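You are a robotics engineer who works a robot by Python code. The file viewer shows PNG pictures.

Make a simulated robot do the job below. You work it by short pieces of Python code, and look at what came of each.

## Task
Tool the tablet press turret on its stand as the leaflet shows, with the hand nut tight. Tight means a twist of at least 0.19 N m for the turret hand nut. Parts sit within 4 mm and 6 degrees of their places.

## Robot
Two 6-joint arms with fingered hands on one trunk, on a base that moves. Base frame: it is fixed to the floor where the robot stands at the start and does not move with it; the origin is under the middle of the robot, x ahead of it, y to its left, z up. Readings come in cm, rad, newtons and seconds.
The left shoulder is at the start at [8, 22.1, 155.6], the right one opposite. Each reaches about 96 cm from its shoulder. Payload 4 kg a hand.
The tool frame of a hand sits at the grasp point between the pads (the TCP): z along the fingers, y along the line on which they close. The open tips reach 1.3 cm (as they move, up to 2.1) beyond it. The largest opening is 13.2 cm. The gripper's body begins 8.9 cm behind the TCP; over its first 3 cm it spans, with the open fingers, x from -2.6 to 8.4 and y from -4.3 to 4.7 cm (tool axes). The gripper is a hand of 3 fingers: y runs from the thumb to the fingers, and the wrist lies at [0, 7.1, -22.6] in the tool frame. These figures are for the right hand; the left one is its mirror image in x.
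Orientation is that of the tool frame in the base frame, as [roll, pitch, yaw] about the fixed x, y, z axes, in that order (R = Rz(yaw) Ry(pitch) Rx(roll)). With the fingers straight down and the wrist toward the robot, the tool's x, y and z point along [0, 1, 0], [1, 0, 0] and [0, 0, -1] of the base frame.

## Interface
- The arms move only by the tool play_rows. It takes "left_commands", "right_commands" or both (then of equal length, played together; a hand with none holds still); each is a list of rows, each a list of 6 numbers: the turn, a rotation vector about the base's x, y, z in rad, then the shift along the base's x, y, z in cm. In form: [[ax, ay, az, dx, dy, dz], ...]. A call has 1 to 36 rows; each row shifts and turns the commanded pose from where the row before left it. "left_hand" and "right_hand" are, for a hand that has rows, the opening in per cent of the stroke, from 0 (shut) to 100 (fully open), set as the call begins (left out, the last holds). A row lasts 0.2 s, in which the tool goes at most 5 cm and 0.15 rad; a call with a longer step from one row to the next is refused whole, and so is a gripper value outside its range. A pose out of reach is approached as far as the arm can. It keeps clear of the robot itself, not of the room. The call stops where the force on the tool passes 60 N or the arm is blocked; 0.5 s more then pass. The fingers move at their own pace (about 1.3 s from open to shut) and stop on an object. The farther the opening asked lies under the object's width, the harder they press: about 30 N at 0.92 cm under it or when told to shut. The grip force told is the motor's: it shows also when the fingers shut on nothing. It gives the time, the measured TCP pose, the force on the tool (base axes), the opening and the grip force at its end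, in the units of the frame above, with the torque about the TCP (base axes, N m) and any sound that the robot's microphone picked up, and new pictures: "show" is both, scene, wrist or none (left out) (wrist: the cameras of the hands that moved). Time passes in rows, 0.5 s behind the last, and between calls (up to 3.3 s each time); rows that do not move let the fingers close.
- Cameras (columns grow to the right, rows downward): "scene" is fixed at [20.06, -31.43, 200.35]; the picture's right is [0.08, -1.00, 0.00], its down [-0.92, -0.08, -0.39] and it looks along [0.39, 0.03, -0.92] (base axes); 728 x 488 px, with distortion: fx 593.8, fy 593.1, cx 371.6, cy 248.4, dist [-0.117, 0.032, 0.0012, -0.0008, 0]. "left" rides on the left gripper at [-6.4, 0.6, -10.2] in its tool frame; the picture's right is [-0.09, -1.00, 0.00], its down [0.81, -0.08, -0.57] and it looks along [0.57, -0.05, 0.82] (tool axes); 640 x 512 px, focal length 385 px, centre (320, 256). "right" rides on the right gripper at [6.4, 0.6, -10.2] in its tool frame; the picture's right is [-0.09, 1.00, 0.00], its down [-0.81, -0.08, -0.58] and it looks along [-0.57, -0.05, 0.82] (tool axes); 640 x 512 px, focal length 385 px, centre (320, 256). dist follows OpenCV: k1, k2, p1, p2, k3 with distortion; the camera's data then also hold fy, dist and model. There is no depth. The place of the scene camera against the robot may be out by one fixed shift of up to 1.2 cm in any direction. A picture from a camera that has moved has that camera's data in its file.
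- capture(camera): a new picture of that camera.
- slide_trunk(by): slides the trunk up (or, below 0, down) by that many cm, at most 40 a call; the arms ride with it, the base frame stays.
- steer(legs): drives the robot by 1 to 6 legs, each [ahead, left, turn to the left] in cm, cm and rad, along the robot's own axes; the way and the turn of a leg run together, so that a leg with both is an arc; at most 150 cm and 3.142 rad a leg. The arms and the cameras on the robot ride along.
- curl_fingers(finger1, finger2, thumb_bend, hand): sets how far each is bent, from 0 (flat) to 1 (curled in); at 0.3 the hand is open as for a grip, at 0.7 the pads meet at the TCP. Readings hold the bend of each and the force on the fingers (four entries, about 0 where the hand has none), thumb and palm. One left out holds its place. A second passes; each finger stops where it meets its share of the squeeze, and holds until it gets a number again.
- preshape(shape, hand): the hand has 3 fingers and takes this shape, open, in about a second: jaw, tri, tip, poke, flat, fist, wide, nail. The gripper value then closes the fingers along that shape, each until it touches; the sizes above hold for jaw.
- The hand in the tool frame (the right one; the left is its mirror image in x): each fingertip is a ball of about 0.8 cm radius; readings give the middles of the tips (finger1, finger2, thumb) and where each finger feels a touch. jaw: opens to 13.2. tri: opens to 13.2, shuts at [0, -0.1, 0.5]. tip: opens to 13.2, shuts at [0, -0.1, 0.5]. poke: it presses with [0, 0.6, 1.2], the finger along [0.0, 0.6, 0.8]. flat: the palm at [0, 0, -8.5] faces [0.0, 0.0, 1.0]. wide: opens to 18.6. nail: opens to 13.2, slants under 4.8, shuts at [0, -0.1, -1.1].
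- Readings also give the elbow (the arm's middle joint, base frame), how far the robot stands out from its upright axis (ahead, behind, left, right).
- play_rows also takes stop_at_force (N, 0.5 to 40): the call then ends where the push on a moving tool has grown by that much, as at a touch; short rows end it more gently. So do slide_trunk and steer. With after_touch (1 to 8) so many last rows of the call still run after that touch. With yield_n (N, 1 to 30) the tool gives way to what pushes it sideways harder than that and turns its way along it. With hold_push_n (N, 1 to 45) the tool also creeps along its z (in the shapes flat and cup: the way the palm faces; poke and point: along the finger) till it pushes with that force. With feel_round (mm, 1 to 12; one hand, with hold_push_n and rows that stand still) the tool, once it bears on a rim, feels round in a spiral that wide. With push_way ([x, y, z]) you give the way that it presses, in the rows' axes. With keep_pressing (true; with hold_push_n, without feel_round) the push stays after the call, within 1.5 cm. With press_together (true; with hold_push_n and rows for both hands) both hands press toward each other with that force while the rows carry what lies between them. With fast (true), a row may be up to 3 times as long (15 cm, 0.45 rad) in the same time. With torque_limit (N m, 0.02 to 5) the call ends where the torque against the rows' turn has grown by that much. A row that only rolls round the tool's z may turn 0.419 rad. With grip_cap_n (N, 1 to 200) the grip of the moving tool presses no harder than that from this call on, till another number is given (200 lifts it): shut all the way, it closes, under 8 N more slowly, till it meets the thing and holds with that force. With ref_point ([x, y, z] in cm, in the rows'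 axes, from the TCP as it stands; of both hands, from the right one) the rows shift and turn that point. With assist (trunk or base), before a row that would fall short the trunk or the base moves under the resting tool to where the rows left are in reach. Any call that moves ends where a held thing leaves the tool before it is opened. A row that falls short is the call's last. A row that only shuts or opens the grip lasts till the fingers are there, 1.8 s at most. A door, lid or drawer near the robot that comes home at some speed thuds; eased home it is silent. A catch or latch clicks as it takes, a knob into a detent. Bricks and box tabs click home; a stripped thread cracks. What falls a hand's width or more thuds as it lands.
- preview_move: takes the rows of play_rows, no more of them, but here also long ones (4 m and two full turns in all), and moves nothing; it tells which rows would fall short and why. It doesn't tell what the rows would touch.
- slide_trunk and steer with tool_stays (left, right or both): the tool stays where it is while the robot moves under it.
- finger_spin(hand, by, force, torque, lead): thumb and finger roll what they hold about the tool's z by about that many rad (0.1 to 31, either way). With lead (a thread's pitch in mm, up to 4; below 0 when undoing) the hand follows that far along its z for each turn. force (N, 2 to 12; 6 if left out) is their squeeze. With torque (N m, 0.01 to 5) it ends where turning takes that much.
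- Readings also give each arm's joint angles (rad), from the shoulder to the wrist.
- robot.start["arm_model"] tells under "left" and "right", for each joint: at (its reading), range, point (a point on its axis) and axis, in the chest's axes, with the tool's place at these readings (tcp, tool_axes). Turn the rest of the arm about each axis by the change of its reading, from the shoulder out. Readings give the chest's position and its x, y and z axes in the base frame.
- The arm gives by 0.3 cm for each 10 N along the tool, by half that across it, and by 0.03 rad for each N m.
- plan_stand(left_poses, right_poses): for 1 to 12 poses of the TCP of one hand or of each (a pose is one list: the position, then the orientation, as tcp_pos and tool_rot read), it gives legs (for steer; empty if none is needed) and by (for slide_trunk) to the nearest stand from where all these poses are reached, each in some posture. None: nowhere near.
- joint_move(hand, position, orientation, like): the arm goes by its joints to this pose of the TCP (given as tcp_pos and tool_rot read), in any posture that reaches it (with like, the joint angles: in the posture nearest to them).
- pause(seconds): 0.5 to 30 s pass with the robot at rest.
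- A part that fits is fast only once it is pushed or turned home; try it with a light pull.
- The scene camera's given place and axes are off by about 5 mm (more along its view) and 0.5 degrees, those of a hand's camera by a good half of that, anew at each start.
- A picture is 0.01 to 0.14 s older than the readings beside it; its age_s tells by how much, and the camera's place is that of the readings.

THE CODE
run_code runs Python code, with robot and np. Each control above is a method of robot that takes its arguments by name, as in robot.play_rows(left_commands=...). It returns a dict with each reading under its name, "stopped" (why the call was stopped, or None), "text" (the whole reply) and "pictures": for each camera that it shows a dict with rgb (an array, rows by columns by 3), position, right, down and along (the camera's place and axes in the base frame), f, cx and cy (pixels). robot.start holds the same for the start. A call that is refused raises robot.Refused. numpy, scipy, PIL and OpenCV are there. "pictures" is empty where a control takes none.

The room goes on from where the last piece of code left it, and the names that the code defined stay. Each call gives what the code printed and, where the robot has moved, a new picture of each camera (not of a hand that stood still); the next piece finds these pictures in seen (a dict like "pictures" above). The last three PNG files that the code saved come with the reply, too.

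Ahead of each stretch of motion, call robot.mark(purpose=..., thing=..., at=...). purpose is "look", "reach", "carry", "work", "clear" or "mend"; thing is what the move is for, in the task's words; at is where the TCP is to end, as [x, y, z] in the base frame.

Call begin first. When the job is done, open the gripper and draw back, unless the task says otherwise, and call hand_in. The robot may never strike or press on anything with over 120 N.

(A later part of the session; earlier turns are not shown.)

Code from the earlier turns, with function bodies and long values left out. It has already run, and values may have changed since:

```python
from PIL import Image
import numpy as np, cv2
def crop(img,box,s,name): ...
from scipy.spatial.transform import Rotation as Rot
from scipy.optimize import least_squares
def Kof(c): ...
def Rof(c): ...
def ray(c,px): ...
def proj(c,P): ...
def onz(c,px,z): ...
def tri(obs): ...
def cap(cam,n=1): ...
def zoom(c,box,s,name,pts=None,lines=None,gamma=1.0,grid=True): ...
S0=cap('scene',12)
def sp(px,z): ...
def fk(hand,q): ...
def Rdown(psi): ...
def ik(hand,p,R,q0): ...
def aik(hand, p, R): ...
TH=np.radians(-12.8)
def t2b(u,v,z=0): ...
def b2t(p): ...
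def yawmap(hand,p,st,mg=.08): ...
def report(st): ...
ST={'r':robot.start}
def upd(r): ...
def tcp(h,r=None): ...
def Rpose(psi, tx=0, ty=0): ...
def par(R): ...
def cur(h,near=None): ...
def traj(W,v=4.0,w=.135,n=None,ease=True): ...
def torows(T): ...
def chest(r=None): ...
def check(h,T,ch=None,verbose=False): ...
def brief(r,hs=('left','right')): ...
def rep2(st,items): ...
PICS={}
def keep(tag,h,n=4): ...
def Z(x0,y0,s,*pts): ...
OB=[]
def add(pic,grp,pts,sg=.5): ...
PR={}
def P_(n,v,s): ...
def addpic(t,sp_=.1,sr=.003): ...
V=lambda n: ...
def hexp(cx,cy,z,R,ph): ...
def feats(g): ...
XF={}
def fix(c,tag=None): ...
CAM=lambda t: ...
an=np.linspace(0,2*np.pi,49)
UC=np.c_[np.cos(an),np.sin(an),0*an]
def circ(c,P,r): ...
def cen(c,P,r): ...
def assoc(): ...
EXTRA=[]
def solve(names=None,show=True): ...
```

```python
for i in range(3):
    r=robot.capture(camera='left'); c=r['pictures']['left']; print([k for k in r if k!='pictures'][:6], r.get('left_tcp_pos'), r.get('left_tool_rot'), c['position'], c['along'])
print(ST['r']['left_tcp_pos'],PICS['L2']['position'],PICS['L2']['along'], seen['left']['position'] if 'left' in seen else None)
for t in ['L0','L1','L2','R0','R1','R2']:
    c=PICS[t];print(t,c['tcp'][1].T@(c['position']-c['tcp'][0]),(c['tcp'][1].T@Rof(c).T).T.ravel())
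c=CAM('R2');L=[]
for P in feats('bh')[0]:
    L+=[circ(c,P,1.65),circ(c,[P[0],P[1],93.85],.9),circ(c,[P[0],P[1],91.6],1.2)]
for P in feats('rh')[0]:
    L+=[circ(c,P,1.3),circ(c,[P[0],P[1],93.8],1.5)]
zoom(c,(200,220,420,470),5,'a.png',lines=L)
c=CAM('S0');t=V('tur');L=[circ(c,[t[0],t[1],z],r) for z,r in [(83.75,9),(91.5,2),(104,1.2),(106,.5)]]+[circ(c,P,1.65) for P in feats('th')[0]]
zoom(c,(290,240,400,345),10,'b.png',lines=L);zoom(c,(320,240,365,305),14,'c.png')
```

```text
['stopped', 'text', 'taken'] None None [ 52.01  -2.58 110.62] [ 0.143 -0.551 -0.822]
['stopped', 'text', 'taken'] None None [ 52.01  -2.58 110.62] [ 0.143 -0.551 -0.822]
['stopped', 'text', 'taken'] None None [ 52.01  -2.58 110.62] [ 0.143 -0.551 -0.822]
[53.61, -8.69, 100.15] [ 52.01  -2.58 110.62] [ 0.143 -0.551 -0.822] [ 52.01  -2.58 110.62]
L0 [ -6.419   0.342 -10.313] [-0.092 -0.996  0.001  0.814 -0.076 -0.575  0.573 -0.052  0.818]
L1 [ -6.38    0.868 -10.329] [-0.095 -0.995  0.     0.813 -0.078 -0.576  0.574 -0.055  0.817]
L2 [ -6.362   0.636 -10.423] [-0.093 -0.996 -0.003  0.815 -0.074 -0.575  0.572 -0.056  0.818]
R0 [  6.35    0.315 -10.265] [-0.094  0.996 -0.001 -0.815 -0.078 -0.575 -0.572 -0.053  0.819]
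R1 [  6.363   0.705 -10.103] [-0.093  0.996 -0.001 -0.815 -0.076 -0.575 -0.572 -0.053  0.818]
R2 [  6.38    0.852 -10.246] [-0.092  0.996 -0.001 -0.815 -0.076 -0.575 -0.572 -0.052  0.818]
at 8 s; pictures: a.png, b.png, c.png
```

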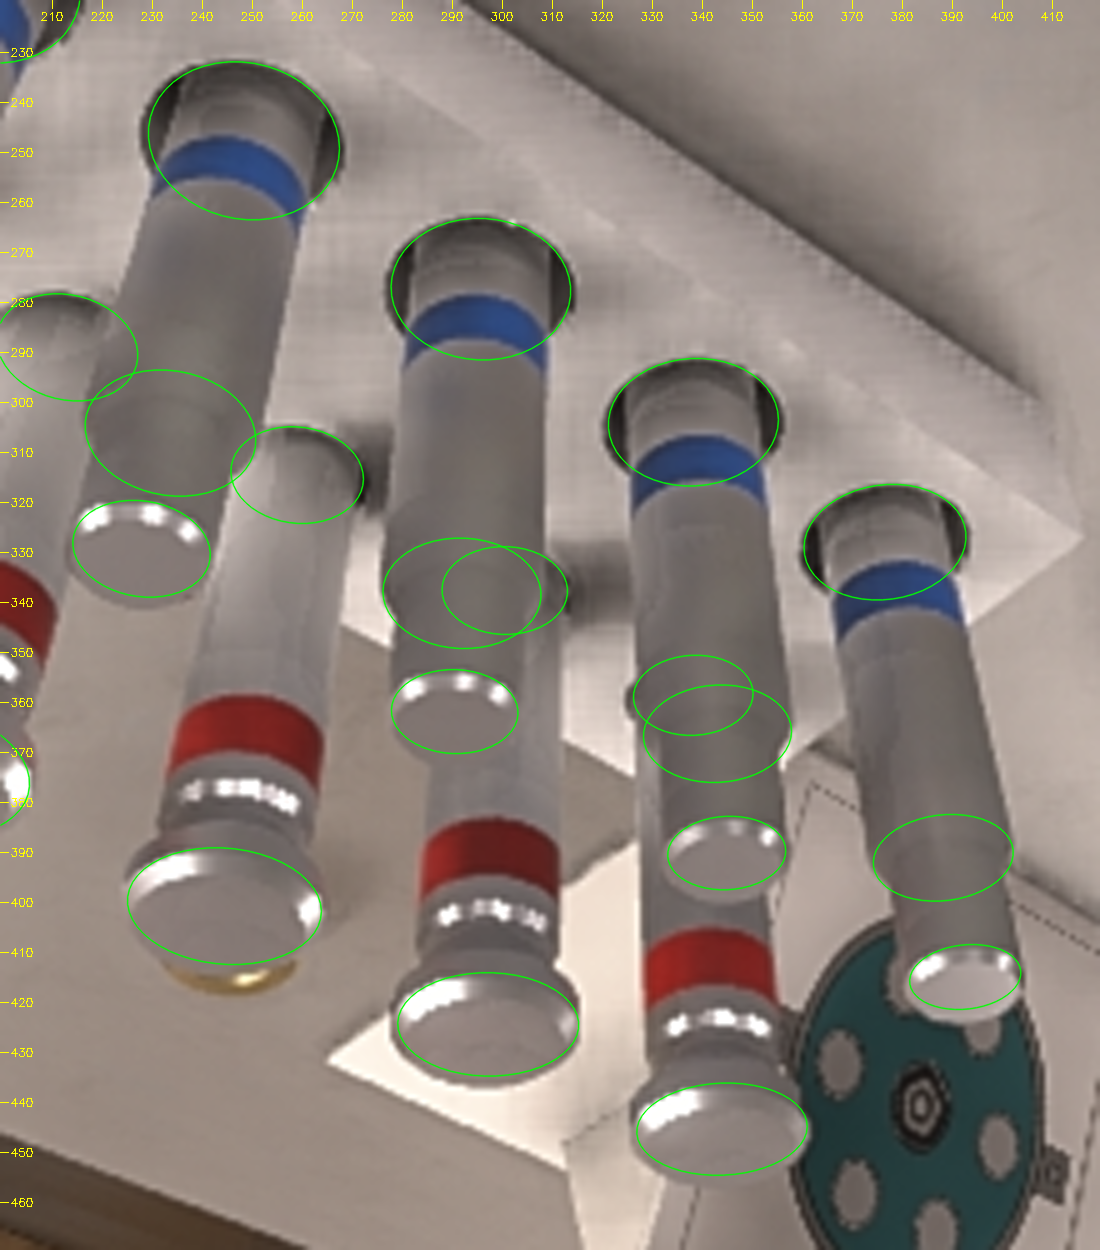

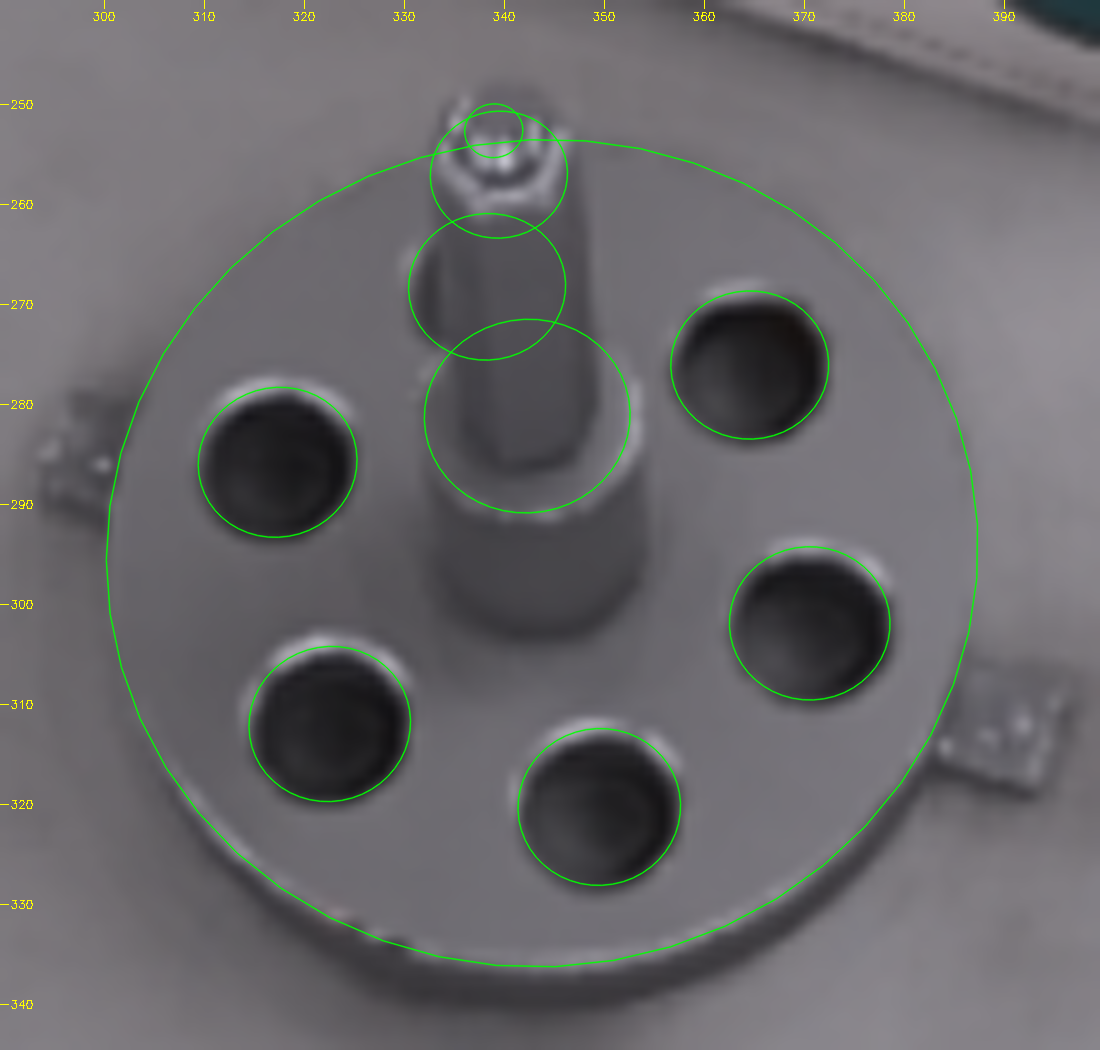

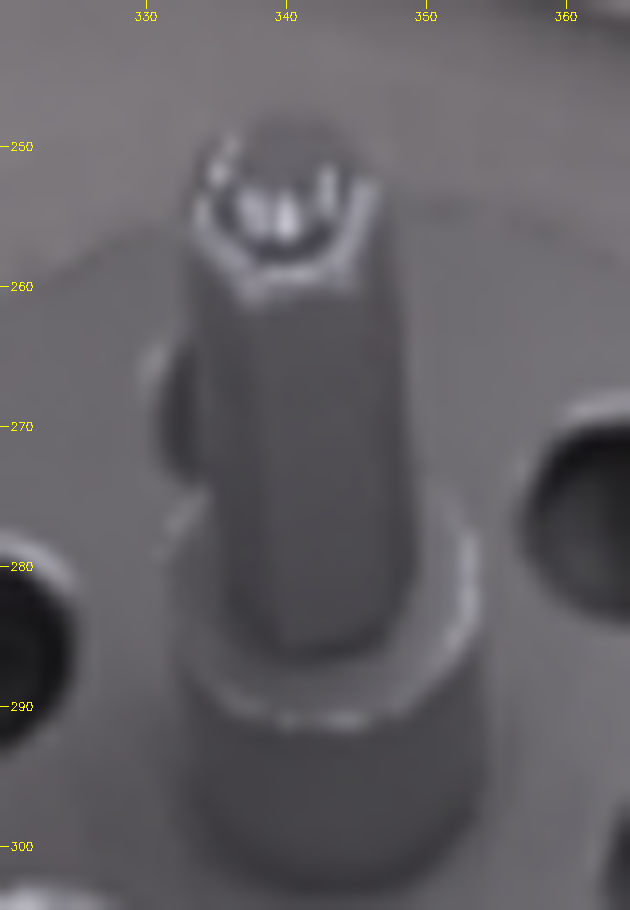

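```python
THd=np.degrees(TH)
def TW(u,v,z,psi,tx=0,ty=0): return np.r_[t2b(u,v,z),psi+THd,tx,ty]
NOM={}
for h,sx in (('left',-1),('right',1)):
    cs=[c for c in PICS.values() if c['cam']==h]
    Rm=Rot.from_matrix([c['tcp'][1].T@Rof(c).T for c in cs]).mean().as_matrix()
    NOM[h]=(np.array([6.4*sx,.6,-10.2]),Rm)
def camtcp(c):
    o,Rm=NOM[c['cam']];U,_,Vt=np.linalg.svd(Rof(c).T);R=U@Vt@Rm.T
    return np.array(c['position'])-R@o,R
def est(h,near=None):
    # TCP from the camera's pose and from the reading
    c=robot.capture(camera=h)['pictures'][h];c=dict(c,cam=h);p,R=camtcp(c);q,Q=tcp(h)
    a=par(Rot.from_matrix([R,Q]).mean([2,1]).as_matrix())
    if near is not None: a[0]+=360*np.round((near-a[0])/360)
    return np.r_[.7*p+.3*q,a]
CMD={}
def go(h,W,hand=None,v=4.0,w=.135,start=None,ease=True,tail=0,dry=False,n=None,pre=True,**kw):
    W=[np.array(list(x)+[0]*(6-len(x)),float) for x in W]
    s=np.array(start if start is not None else CMD[h],float).copy(); s[3]+=360*np.round((W[0][3]-s[3])/360)
    T=traj([s]+W,v,w,ease=ease,n=n);rows=torows(T)+[[0.]*6]*tail
    ck=check(h,T);print(len(rows),'rows;',ck)
    if pre or dry:
        pv=robot.preview_move(**{h+'_commands':rows})['text'].split('\n')[0]
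        if dry or not pv.startswith('every row'): print('PREVIEW:',pv); 
        if dry: return T
        if not pv.startswith('every row'): raise RuntimeError('not in reach')
    a={h+'_commands':rows}
    if hand is not None: a[h+'_hand']=hand
    r=upd(robot.play_rows(**a,**kw));brief(r,(h,))
    e=est(h,T[-1][3])
    CMD[h]=T[-1].copy() if not r['stopped'] else e
    print('  cmd',T[-1].round(2),'est-cmd',(e-T[-1]).round(2))
    ex=[l for l in r['text'].split('\n') if not any(l.startswith(k) for k in ('left_','right_','clock','trunk','robot x','stands','chest'))]
    if ex: print('  ',ex)
    return r
def mark(p,t,at): robot.mark(purpose=p,thing=t,at=[round(float(x),1) for x in at[:3]])
CMD['left']=est('left');CMD['right']=est('right');print(CMD)
B=feats('bt')[0];print([b2t(b) for b in B],b2t(V('tur')))
def over(P,z,psi_t,oy=0.,ox=0.):  # TCP pose that puts tool point (ox,oy) over P
    R=Rpose(psi_t+THd);p=np.array([P[0],P[1],z])-R@np.array([ox,oy,0]);return np.r_[p,psi_t+THd,0,0]
g=over(B[0],97,290,.15)
mark('reach','blue punch 1',g)
go('left',[TW(52,-8,100,292),TW(55.5,-21,99,291),g],hand=27)
keep('L3','left');keep('R3','right')
zoom(PICS['R3'],(320,250,640,512),4,'a.png')
```

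```text
{'left': array([ 53.605,  -8.713, 100.303, -80.697,   0.405,   0.23 ]), 'right': array([  41.907,  -60.501,  102.154, -147.726,    0.426,    0.336])}
[array([ 67.416, -30.704,  93.982]), array([ 67.423, -35.893,  93.982]), array([ 67.428, -41.074,  93.982]), array([ 67.456, -46.248,  93.982]), array([ 67.46 , -51.442,  93.982]), array([ 67.475, -56.63 ,  93.982])] [ 62.375 -10.718  83.748]
12 rows; margin 0.39 joint 3 row 1/12, max dq 0.16, min elbow 1.19
t 11.3 stopped None chest [12.16, -21.07, 155.63]
left [ 59.13 -44.72  96.78] par [-82.79   0.06  -0.03] F [-0.2, -1.3, 0.1] M [-0.01, -0.01, -0.02] open 3.48 grip 0.0 q [-0.798, 0.387, 0.0, 1.21, -0.648, -1.321, -1.92]
  cmd [ 59.09 -44.86  97.   277.2    0.     0.  ] est-cmd [-0.1   0.07 -0.17  0.01 -0.01  0.06]
   ["left joints allow a turn about the tool's z of: [0.873, -5.061]"]
at 11 s; pictures: scene, left, a.png
```

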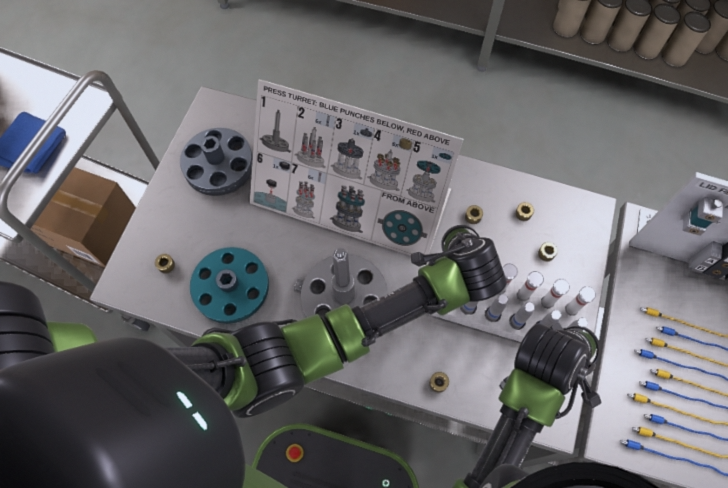

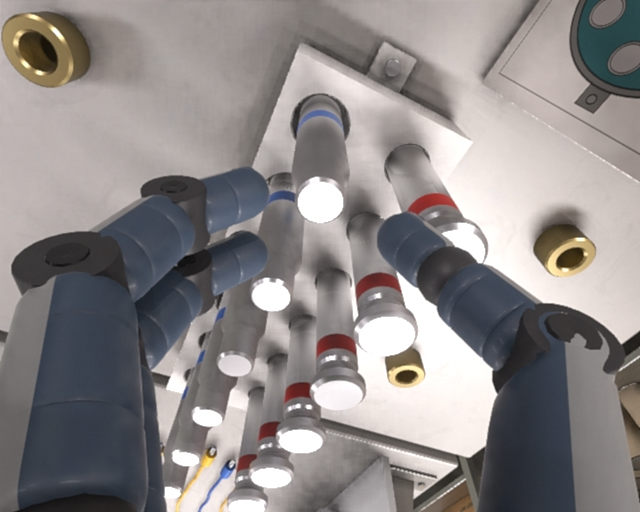

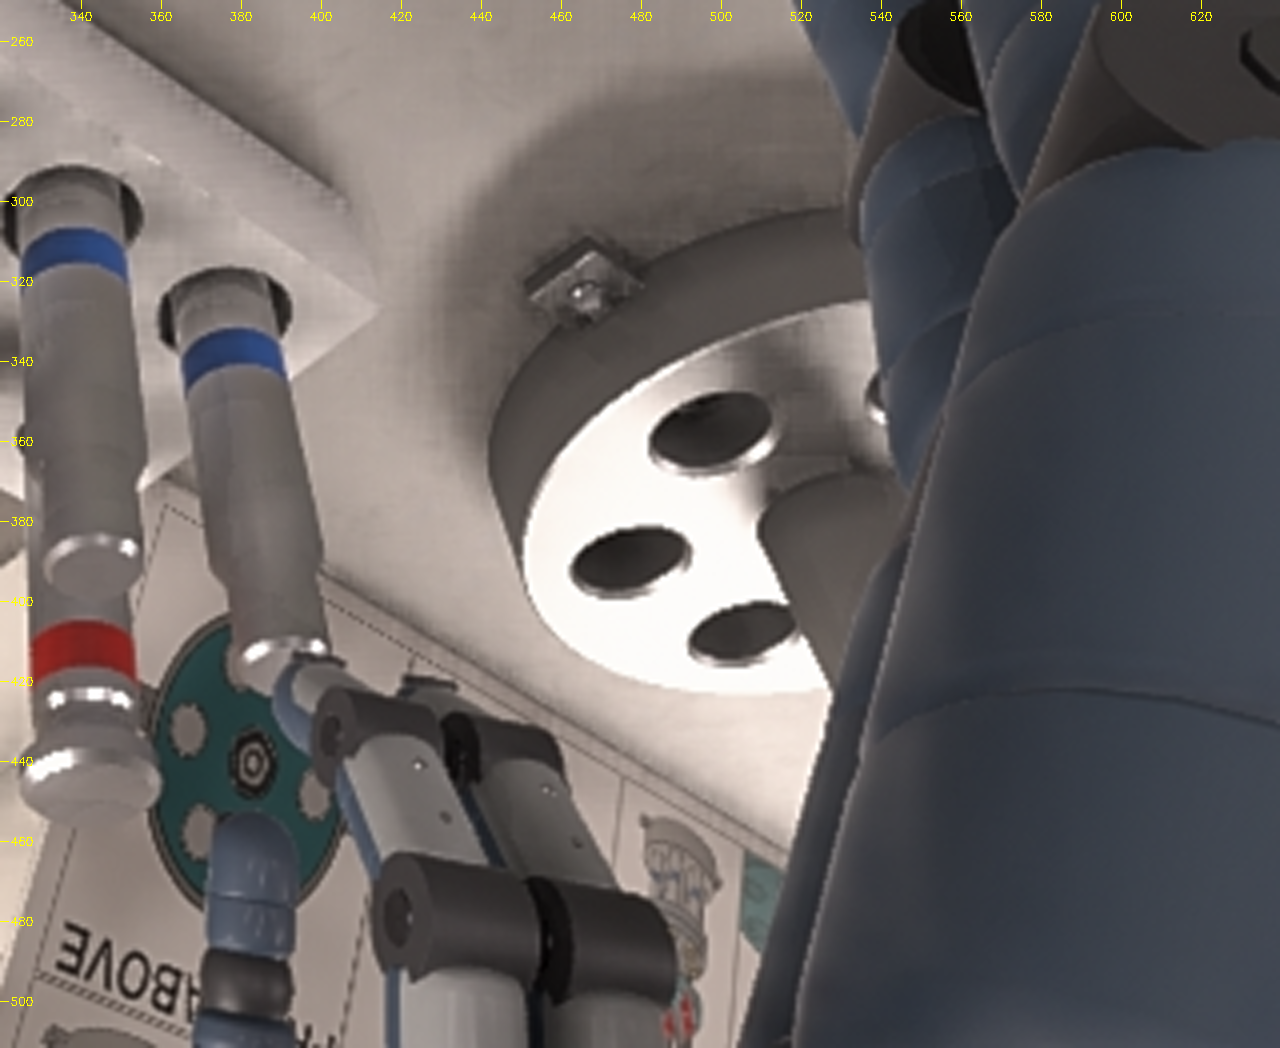

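```python
def toolcam(h):
    o,Rm=NOM[h];d=V('c_'+h);R=Rm@Rot.from_rotvec(d[3:]).as_matrix()
    return dict(position=o+Rm@d[:3],right=R[:,0],down=R[:,1],along=R[:,2],f=385.3,cx=320.,cy=256.)
def onx(c,px,x):
    v=ray(c,px);return c['position']+v*(x-c['position'][0])/v[0]
c=toolcam('left');tips=PICS['L3']['tips'];print(tips)
def ball(c,P,r):
    d=np.array(P)-c['position'];D=np.linalg.norm(d);d/=D;a=np.cross(d,[0,1,0.]);a/=np.linalg.norm(a);b=np.cross(d,a)
    return proj(c,np.array(P)-d*r*r/D+r*np.sqrt(1-r*r/D/D)*(np.cos(an)[:,None]*a+np.sin(an)[:,None]*b))
for n,px,x in [('f1 dist',(174,186),-2.15),('f1 mid',(68,254),-2.35),('f2 dist',(193,259),.3),('th dist',(446,270),0),('th mid',(568,326),-1.1)]: print(n,onx(c,px,x))
zoom(PICS['L3'],(0,120,330,400),4,'a.png',lines=[ball(c,t,.8) for t in tips],gamma=.7)
zoom(PICS['L3'],(330,160,640,440),4,'b.png',lines=[ball(c,t,.8) for t in tips],gamma=.7)
addpic('L3');cc=CAM('L3')
L=[circ(cc,P,r) for g in ('bt','rt','bh','die') for P,r in [(p,feats(g)[1]) for p in feats(g)[0]]]
zoom(PICS['L3'],(200,70,440,460),3,'c.png',lines=L)
```

```text
[[-1.16  2.49  0.45]
 [ 1.15  2.57  0.51]
 [-0.01 -2.74  0.4 ]]
f1 dist [-2.15   3.846 -1.734]
f1 mid [-2.35   4.572 -5.013]
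f2 dist [ 0.3    3.727 -1.334]
th dist [ 0.    -3.605 -1.334]
th mid [-1.1   -5.023 -4.555]
at 11 s; pictures: a.png, b.png, c.png
```

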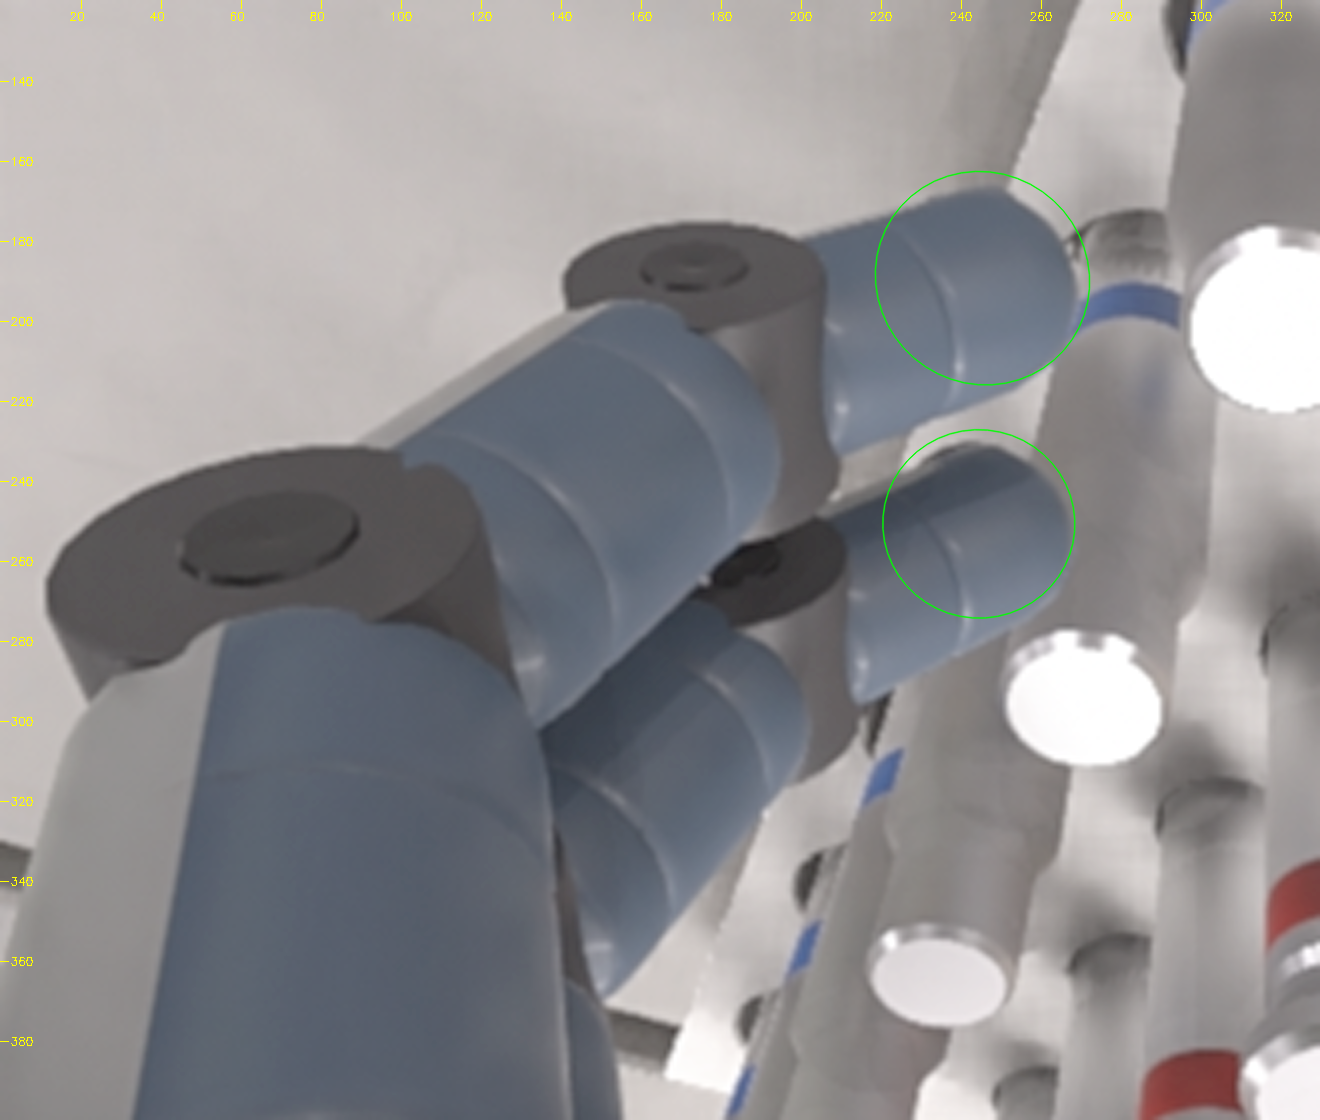

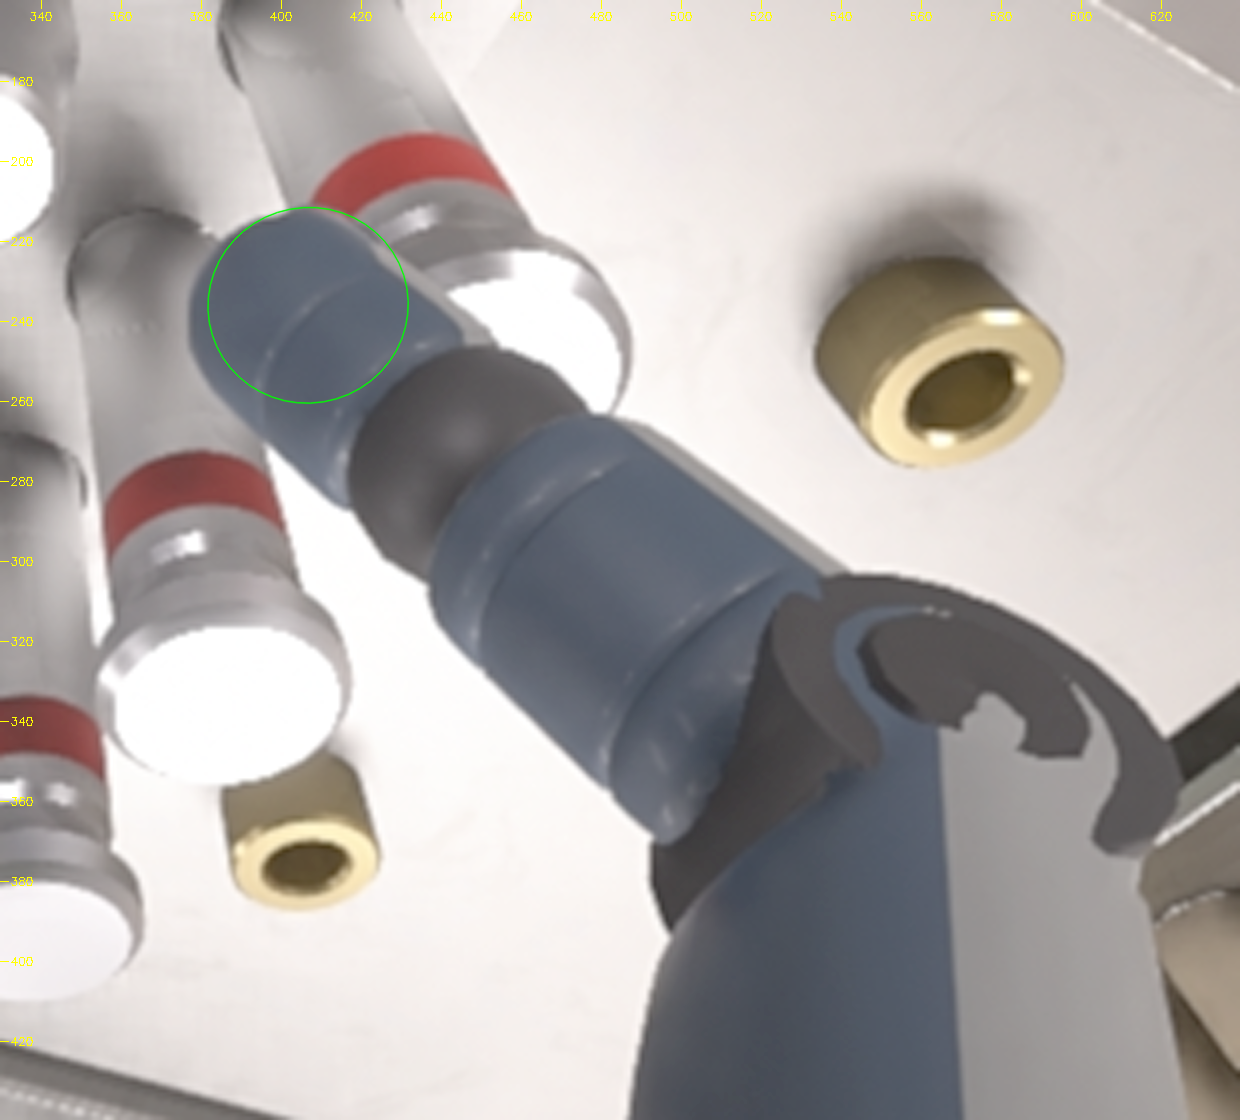

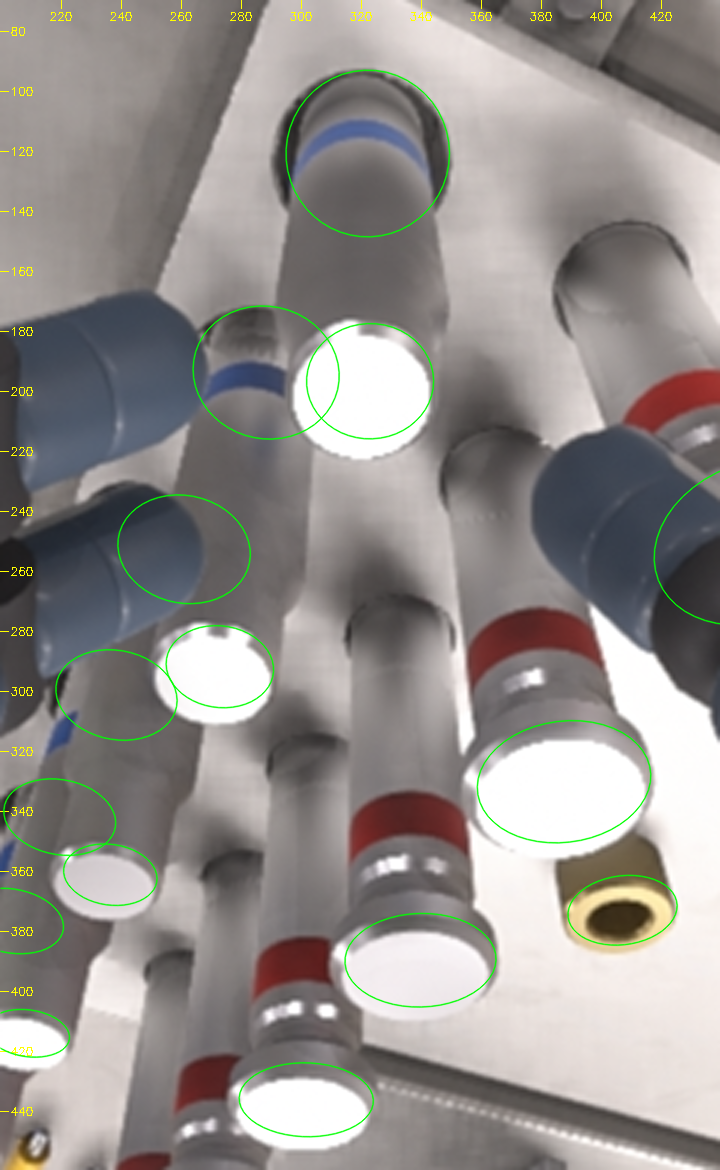

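```python
add('L3','bt',Z(200,70,3,(361,389),(213,675),(105,882)),.6)
add('L3','bh',Z(200,70,3,(362,156)),1.)
add('L3','rt',Z(200,70,3,(558,793),(413,967),(301,1112)),1.2)
add('L3','die',Z(330,160,4,(959,386),(306,862)),.6)
c=toolcam('left');TIPOBS={'left':[(t,proj(c,t)+np.array([-3,3.])) for t in tips],'right':[]}
def tipres():
    out=[]
    for h in TIPOBS:
        c=toolcam(h)
        for t,px in TIPOBS[h]: out+=list((proj(c,t)-px)/2.5)
    return np.array(out)
EXTRA[:]=[tipres]
def rebase(t):  # camera pose of a picture: mostly its own, partly the TCP reading
    c=PICS[t]
    if 'raw' in c: return
    c['raw']=(c['position'].copy(),Rof(c).copy());p,R=camtcp(c);q,Q=c['tcp']
    R=Rot.from_matrix([R,Q]).mean([2,1]).as_matrix();p=.7*p+.3*q;o,Rm=NOM[c['cam']]
    c['tcp']=(p,R);c['position']=p+R@o;c['right'],c['down'],c['along']=(R@Rm).T
for t in PICS:
    if PICS[t]['cam']!='scene': rebase(t)
solve()
def intool(t,P):
    c=PICS[t];p,R=c['tcp']
    if 'p_'+t in PR: d=V('p_'+t);p=p+d[:3];R=Rot.from_rotvec(d[3:]).as_matrix()@R
    return (np.array(P)-p)@R
print(intool('L3',feats('bt')[0][0]),intool('L3',feats('bh')[0][0]))
```

```text
tur [ 58.495 -24.266  83.607   5.797   1.35 ] +- [0.069 0.072 0.141 0.016 0.003]
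shz [91.386] +- [0.146]
teal [59.268  0.462 82.178  0.218] +- [0.071 0.069 0.136 0.003]
ghz [84.677] +- [0.138]
rack [ 58.966 -44.892  83.981  -0.22    5.197   5.941] +- [0.088 0.096 0.15  0.003 0.017 0.047]
btz [93.871] +- [0.133]
rtz [93.809] +- [0.137]
boff [ 0.007 -0.008  0.009 -0.005  0.005  0.013  0.009  0.019 -0.005  0.013 -0.012  0.011] +- [0.034 0.032 0.031 0.03  0.031 0.031 0.038 0.032 0.038 0.032 0.048 0.048]
roff [ 0.011 -0.017  0.02  -0.019  0.02   0.031 -0.002  0.016 -0.015  0.091 -0.007  0.029] +- [0.046 0.043 0.041 0.037 0.041 0.036 0.041 0.036 0.045 0.041 0.049 0.049]
dies [ 80.334 -51.16   82.261 -62.642  72.814 -67.634  42.401 -44.879  62.73   15.403] +- [0.154 0.129 0.166 0.156 0.155 0.17  0.1   0.119 0.104 0.134]
diez [82.23] +- [0.163]
nut [ 40.782 -63.606  83.011] +- [0.222 0.3   0.994]
c_left [-0.011 -0.038 -0.045  0.003 -0.002 -0.001] +- [0.053 0.055 0.112 0.002 0.002 0.002]
c_right [0.149 0.012 0.324 0.004 0.003 0.001] +- [0.138 0.143 0.144 0.003 0.003 0.003]
c_scene [ 1.069  0.056 -0.024 -0.002  0.006 -0.003] +- [0.352 0.376 0.266 0.003 0.003 0.002]
p_L0 [ 0.037  0.025  0.063 -0.001 -0.    -0.   ] +- [0.083 0.09  0.082 0.003 0.003 0.002]
p_L1 [ 0.005 -0.011  0.035 -0.001 -0.002  0.001] +- [0.088 0.089 0.087 0.002 0.003 0.002]
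p_L2 [-0.044 -0.019 -0.008 -0.     0.001 -0.001] +- [0.07  0.073 0.076 0.002 0.002 0.002]
p_R1 [ 0.     0.046  0.026 -0.     0.     0.001] +- [0.085 0.085 0.087 0.002 0.003 0.002]
p_R2 [-0.    -0.021 -0.053  0.     0.001 -0.001] +- [0.085 0.086 0.088 0.002 0.002 0.002]
p_L3 [-0.004 -0.008 -0.068  0.001  0.    -0.   ] +- [0.082 0.084 0.079 0.002 0.002 0.002]
rms 0.4275280091752708
[0.11  0.017 2.892] [ 0.112  0.013 12.781]
at 11 s; pictures: none, as the robot has not moved
```

```python
def truepose(t,near):
    c=PICS[t];p,R=c['tcp']
    if 'p_'+t in PR: d=V('p_'+t);p=p+d[:3];R=Rot.from_rotvec(d[3:]).as_matrix()@R
    a=par(R);a[0]+=360*np.round((near-a[0])/360);return np.r_[p,a]
def sync(h,t):
    e=truepose(t,CMD[h][3]);print('sync',(e-CMD[h]).round(2));CMD[h]=e
def grip(h,val,n=1,**kw):
    r=upd(robot.play_rows(**{h+'_commands':[[0.]*6]*n,h+'_hand':val},**kw));brief(r,(h,))
    print('  tips',r[h+'_fingertips'],'ff',r[h+'_finger forces'])
    ex=[l for l in r['text'].split('\n') if not any(l.startswith(k) for k in ('left_','right_','clock','trunk','robot x','stands','chest','left joints','right joints'))]
    if ex: print('  ',ex)
    return r
sync('left','L3')
B=feats('bt')[0]
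g=over(B[0],91.15,305,.1)
mark('reach','blue punch 1',g)
r=go('left',[over(B[0],94.3,304,.1),g],v=2,stop_at_force=6)
keep('L4','left');rebase('L4')
if not r['stopped']:
    grip('left',0,grip_cap_n=25)
    keep('L5','left');rebase('L5')
Image.fromarray(PICS['L4']['rgb']).save('a.png')
```

```text
sync [-0.11  0.07 -0.24  0.    0.06  0.06]
5 rows; margin 0.62 joint 5 row 2/5, max dq 0.14, min elbow 0.84
t 14.2 stopped None chest [12.17, -21.09, 155.63]
left [ 59.14 -44.92  91.24] par [-67.78  -0.08  -0.26] F [-0.5, -0.4, 0.2] M [-0.01, 0.02, 0.01] open 3.48 grip 0.1 q [-0.808, 0.489, 0.0, 0.887, -0.719, -1.319, -1.553]
  cmd [ 59.07 -44.86  91.15 292.2    0.     0.  ] est-cmd [ 0.01 -0.    0.15  0.02 -0.09 -0.19]
   ["left joints allow a turn about the tool's z of: [1.222, -0.698]"]
t 16.4 stopped None chest [12.18, -21.1, 155.62]
left [ 59.07 -44.82  91.13] par [-67.78  -0.1   -0.2 ] F [-0.5, 0.1, 0.0] M [0.02, 0.06, -0.01] open 1.78 grip 25.0 q [-0.808, 0.49, 0.0, 0.883, -0.717, -1.318, -1.553]
  tips [[-1.17, 1.6, 0.44], [1.18, 1.48, 0.43], [0.09, -1.59, 0.29]] ff [11.7, 11.8, 0.0, 0.0, 22.4, 0.0]
at 16 s; pictures: scene, left, a.png
```

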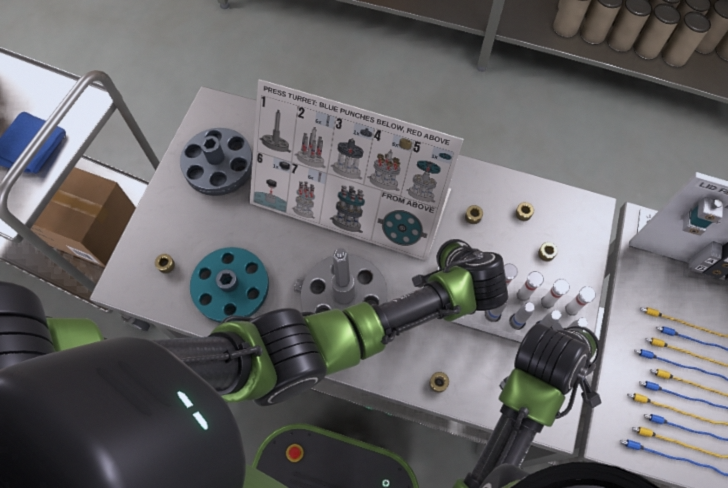

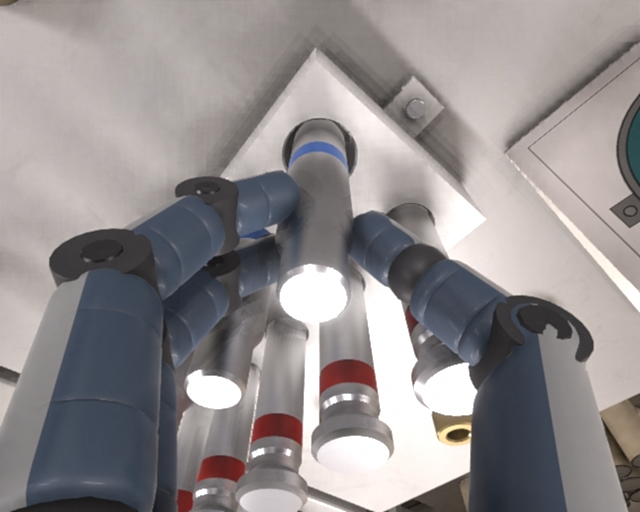

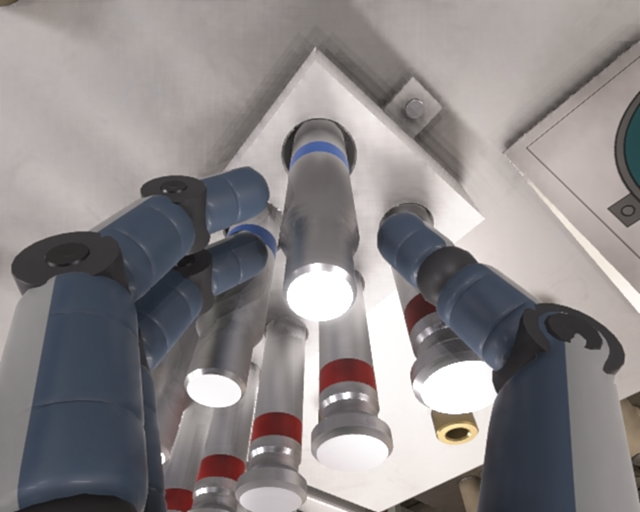

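```python
H=feats('th')[0];HT={90:0,150:1,210:2,270:3,330:4,30:5}
s=CMD['left'];g=over(H[HT[90]],95.8,274,.25)
mark('carry','blue punch 1',g)
up=s.copy();up[2]=95.2;up2=s.copy();up2[2]=96.2
W=[up,np.r_[up2[:3]+t2b(-1.5,.8,0),up2[3:]],TW(54,-19,96.4,295),TW(52.3,-9,96.4,285),TW(57,-3.2,96.1,277),g]
T=go('left',W,dry=True,v=3.5);print(np.array([np.r_[b2t(t[:3]),t[3]-THd] for t in T]).round(1))
```

```text
15 rows; margin 0.29 joint 6 row 14/15, max dq 0.20, min elbow 0.84
PREVIEW: every row is in reach
[[ 67.5 -30.7  91.2 305. ]
 [ 67.5 -30.7  92.9 305. ]
 [ 66.9 -30.3  95.9 305. ]
 [ 64.  -28.6  96.3 304.4]
 [ 61.1 -26.8  96.3 302.8]
 [ 58.4 -24.7  96.4 300.7]
 [ 55.9 -22.4  96.4 298.2]
 [ 54.1 -19.5  96.4 295.4]
 [ 53.4 -16.1  96.4 292.5]
 [ 52.8 -12.8  96.4 289.3]
 [ 52.3  -9.4  96.4 285.5]
 [ 53.3  -6.2  96.3 281.5]
 [ 55.7  -3.8  96.2 278.2]
 [ 59.   -3.2  96.  275.5]
 [ 61.5  -4.1  95.9 274.3]
 [ 62.6  -4.9  95.8 274. ]]
at 16 s; pictures: scene
```

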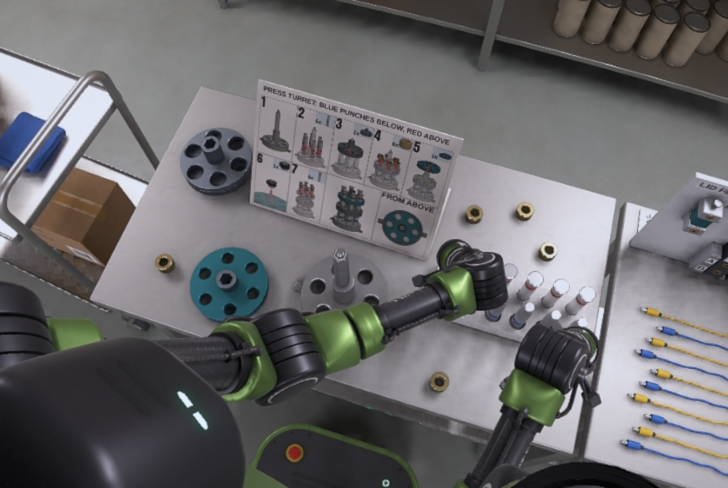

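```python
r=go('left',[up2],v=1.6)
keep('L6','left');rebase('L6');keep('R6','right');rebase('R6')
zoom(PICS['L6'],(240,70,400,340),4,'a.png')
zoom(PICS['R6'],(310,290,470,512),5,'b.png')
```

```text
5 rows; margin 0.56 joint 5 row 5/5, max dq 0.07, min elbow 0.84
t 17.8 stopped None chest [12.31, -21.13, 155.59]
left [ 59.21 -44.78  96.2 ] par [-67.78  -0.08  -0.26] F [0.6, -0.2, -4.7] M [-0.01, -0.02, 0.0] open 1.74 grip 25.5 q [-0.806, 0.449, 0.0, 1.101, -0.698, -1.45, -1.672]
  cmd [ 59.07 -44.86  96.2  292.2    0.     0.  ] est-cmd [ 0.13  0.04  0.09  0.04 -0.12 -0.22]
   ["left joints allow a turn about the tool's z of: [1.047, -1.396]"]
at 18 s; pictures: scene, left, a.png, b.png
```

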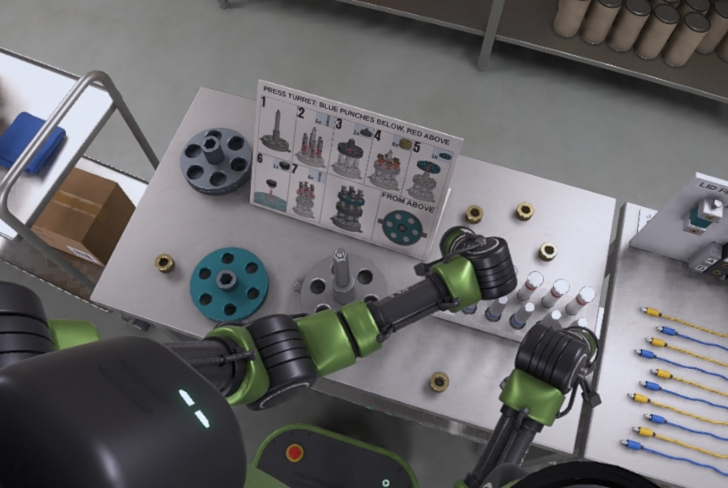

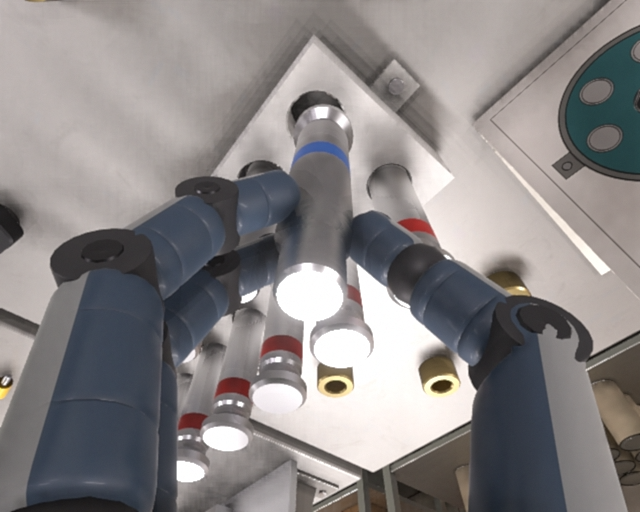

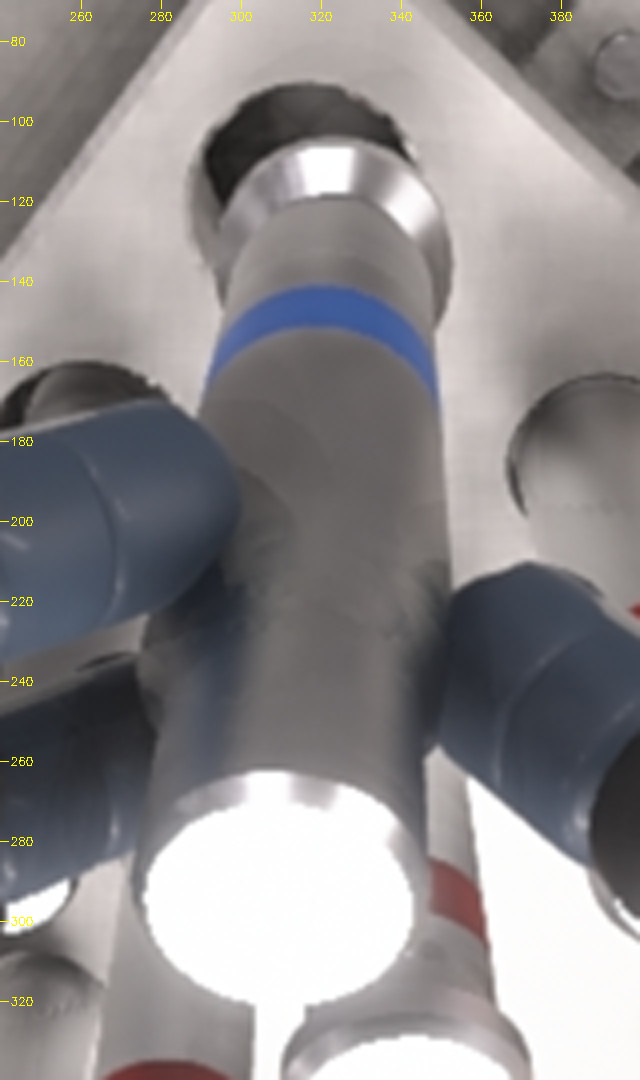

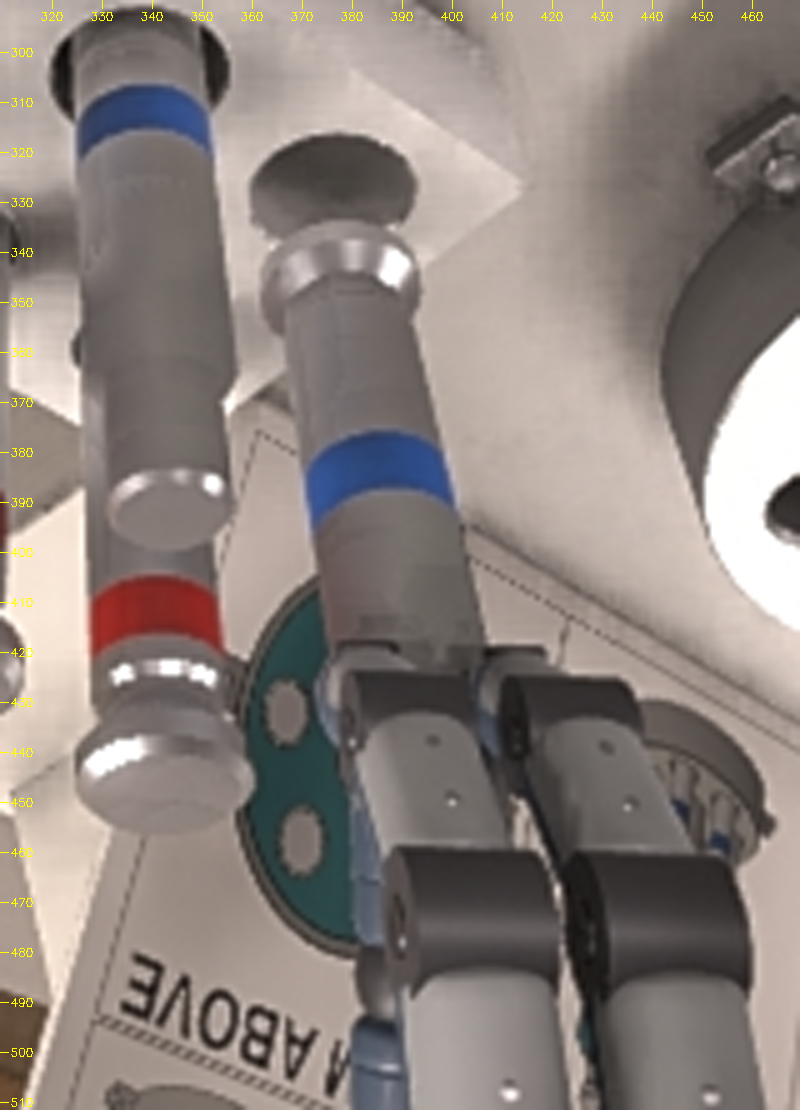

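```python
from scipy.ndimage import map_coordinates, gaussian_filter
def chan(img,k):
    f=img.astype(float)
    if k=='y': return f.mean(2)
    if k=='b': return 2*(f[...,2]-f[...,0])
    if k=='r': return 2*(f[...,0]-f[...,1])
    if k=='gold': return 3*(f[...,0]-f[...,2])
    if k=='teal': return 2*(f[...,1]-f[...,0])
def edgefit(curves,x0,sig,pics,ks=(6,4,2.5,1.5),thr=4,prior=None):
    """curves(x)-> list of (picname, px Nx2, channel, sign); sign: gradient sign along the left normal (0 = any)"""
    x0=np.array(x0,float);x=x0.copy();sig=np.array(sig,float);ch={}
    for k in ks:
        cs=curves(x);tg=[]
        for pn,q,cn,sg in cs:
            if (pn,cn) not in ch: ch[pn,cn]=gaussian_filter(chan(pics[pn]['rgb'],cn),.6)
            t=np.gradient(q,axis=0);t/=np.linalg.norm(t,axis=1)[:,None];n=np.c_[t[:,1],-t[:,0]]
            d=np.arange(-k-.5,k+.51,.25);S=q[:,None]+d[None,:,None]*n[:,None]
            I=map_coordinates(ch[pn,cn],[S[...,1],S[...,0]],order=3,mode='nearest',prefilter=True)
            G=(I[:,4:]-I[:,:-4]);G=G*sg if sg else np.abs(G);dd=d[2:-2]
            j=(G*np.exp(-.5*(dd/(1.5*k))**2)).argmax(1);g=G[np.arange(len(q)),j]
            ok=(g>thr)&(j>0)&(j<len(dd)-1)&(q[:,0]>2)&(q[:,1]>2)&(q[:,0]<ch[pn,cn].shape[1]-3)&(q[:,1]<ch[pn,cn].shape[0]-3)
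            tg.append((q+dd[j][:,None]*n,n,ok*np.minimum(1,g/(3*thr))))
        def f(y):
            xx=x0+y*sig
            return np.concatenate([((c[1]-p)*n).sum(1)*w/.7 for c,(p,n,w) in zip(curves(xx),tg)]+[y]+([prior(xx)] if prior else []))
        s=least_squares(f,(x-x0)/sig,loss='soft_l1',f_scale=1.);x=x0+s.x*sig
    sd=np.sqrt(np.diag(np.linalg.inv(s.jac.T@s.jac)))*sig
    return x,sd,[(round(float((w>0).mean()),2),round(float(np.median(np.abs(((c[1]-p)*n).sum(1))[w>0])) if (w>0).any() else -1,2)) for c,(p,n,w) in zip(curves(x),tg)]
def arc(c,P,ax,r,a0,a1,n=24):
    """arc round axis ax at P; angle 0 faces the camera"""
    ax=np.array(ax,float);ax/=np.linalg.norm(ax);e=c['position']-P;e=e-ax*(e@ax);e/=np.linalg.norm(e);f=np.cross(ax,e)
    a=np.radians(np.linspace(a0,a1,n));return proj(c,P+r*(np.cos(a)[:,None]*e+np.sin(a)[:,None]*f))
def sil(c,P0,P1,r,side,n=14):
    ax=(P1-P0)/np.linalg.norm(P1-P0);e=c['position']-P0;e=e-ax*(e@ax);D=np.linalg.norm(e);e/=D;f=np.cross(ax,e)
    o=r*(e*r/D+side*f*np.sqrt(1-r*r/D/D));return proj(c,np.linspace(P0,P1,n)+o)
addpic('L4');addpic('L6')
# profile from the standing punch
c4=CAM('L4');cR=CAM('R2');B=feats('bt')[0];up_=np.array([0,0,1.])
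def cv_(x):
    out=[]
    for pn,c,P in (('L4',c4,np.r_[B[0][:2]+x[4:6],0]),('R2',cR,np.r_[B[0][:2]+x[6:8],0]),('R2',cR,np.r_[B[1][:2]+x[6:8],0]),('R2',cR,np.r_[B[2][:2]+x[6:8],0])):
        out+=[(pn,arc(c,P+up_*x[0],up_,x[2],-65,65),'b',0),(pn,arc(c,P+up_*x[1],up_,x[2],-65,65),'b',0)]
        out+=[(pn,sil(c,P+up_*x[0],P+up_*x[1],x[2],s_,6),'b',0) for s_ in (1,-1)]
        out+=[(pn,arc(c,P+up_*93.8,up_,x[3],-180,180,40),'y',0)]
    return out
x,sd,q=edgefit(cv_,[85.3,86.4,1.2,.93,0,0,0,0],[1,1,.2,.2,.05,.05,.05,.05],PICS);print(x,sd,q)
zoom(PICS['L4'],(260,100,380,340),5,'a.png',lines=[k[1] for k in cv_(x) if k[0]=='L4'])
zoom(PICS['R2'],(260,250,420,440),6,'b.png',lines=[k[1] for k in cv_(x) if k[0]=='R2'])
```

```text
[85.614 86.767  1.271  0.989  0.093 -0.071  0.095  0.053] [0.022 0.02  0.008 0.004 0.005 0.005 0.01  0.008] [(1.0, 0.28), (1.0, 0.09), (0.67, 1.0), (0.67, 1.0), (0.9, 0.37), (1.0, 0.21), (0.96, 0.07), (1.0, 0.25), (1.0, 0.27), (1.0, 0.21), (1.0, 0.03), (0.96, 0.06), (0.83, 0.29), (1.0, 0.27), (0.97, 0.2), (1.0, 0.03), (0.96, 0.2), (1.0, 0.58), (1.0, 0.25), (0.57, 0.26)]
at 18 s; pictures: a.png, b.png
```

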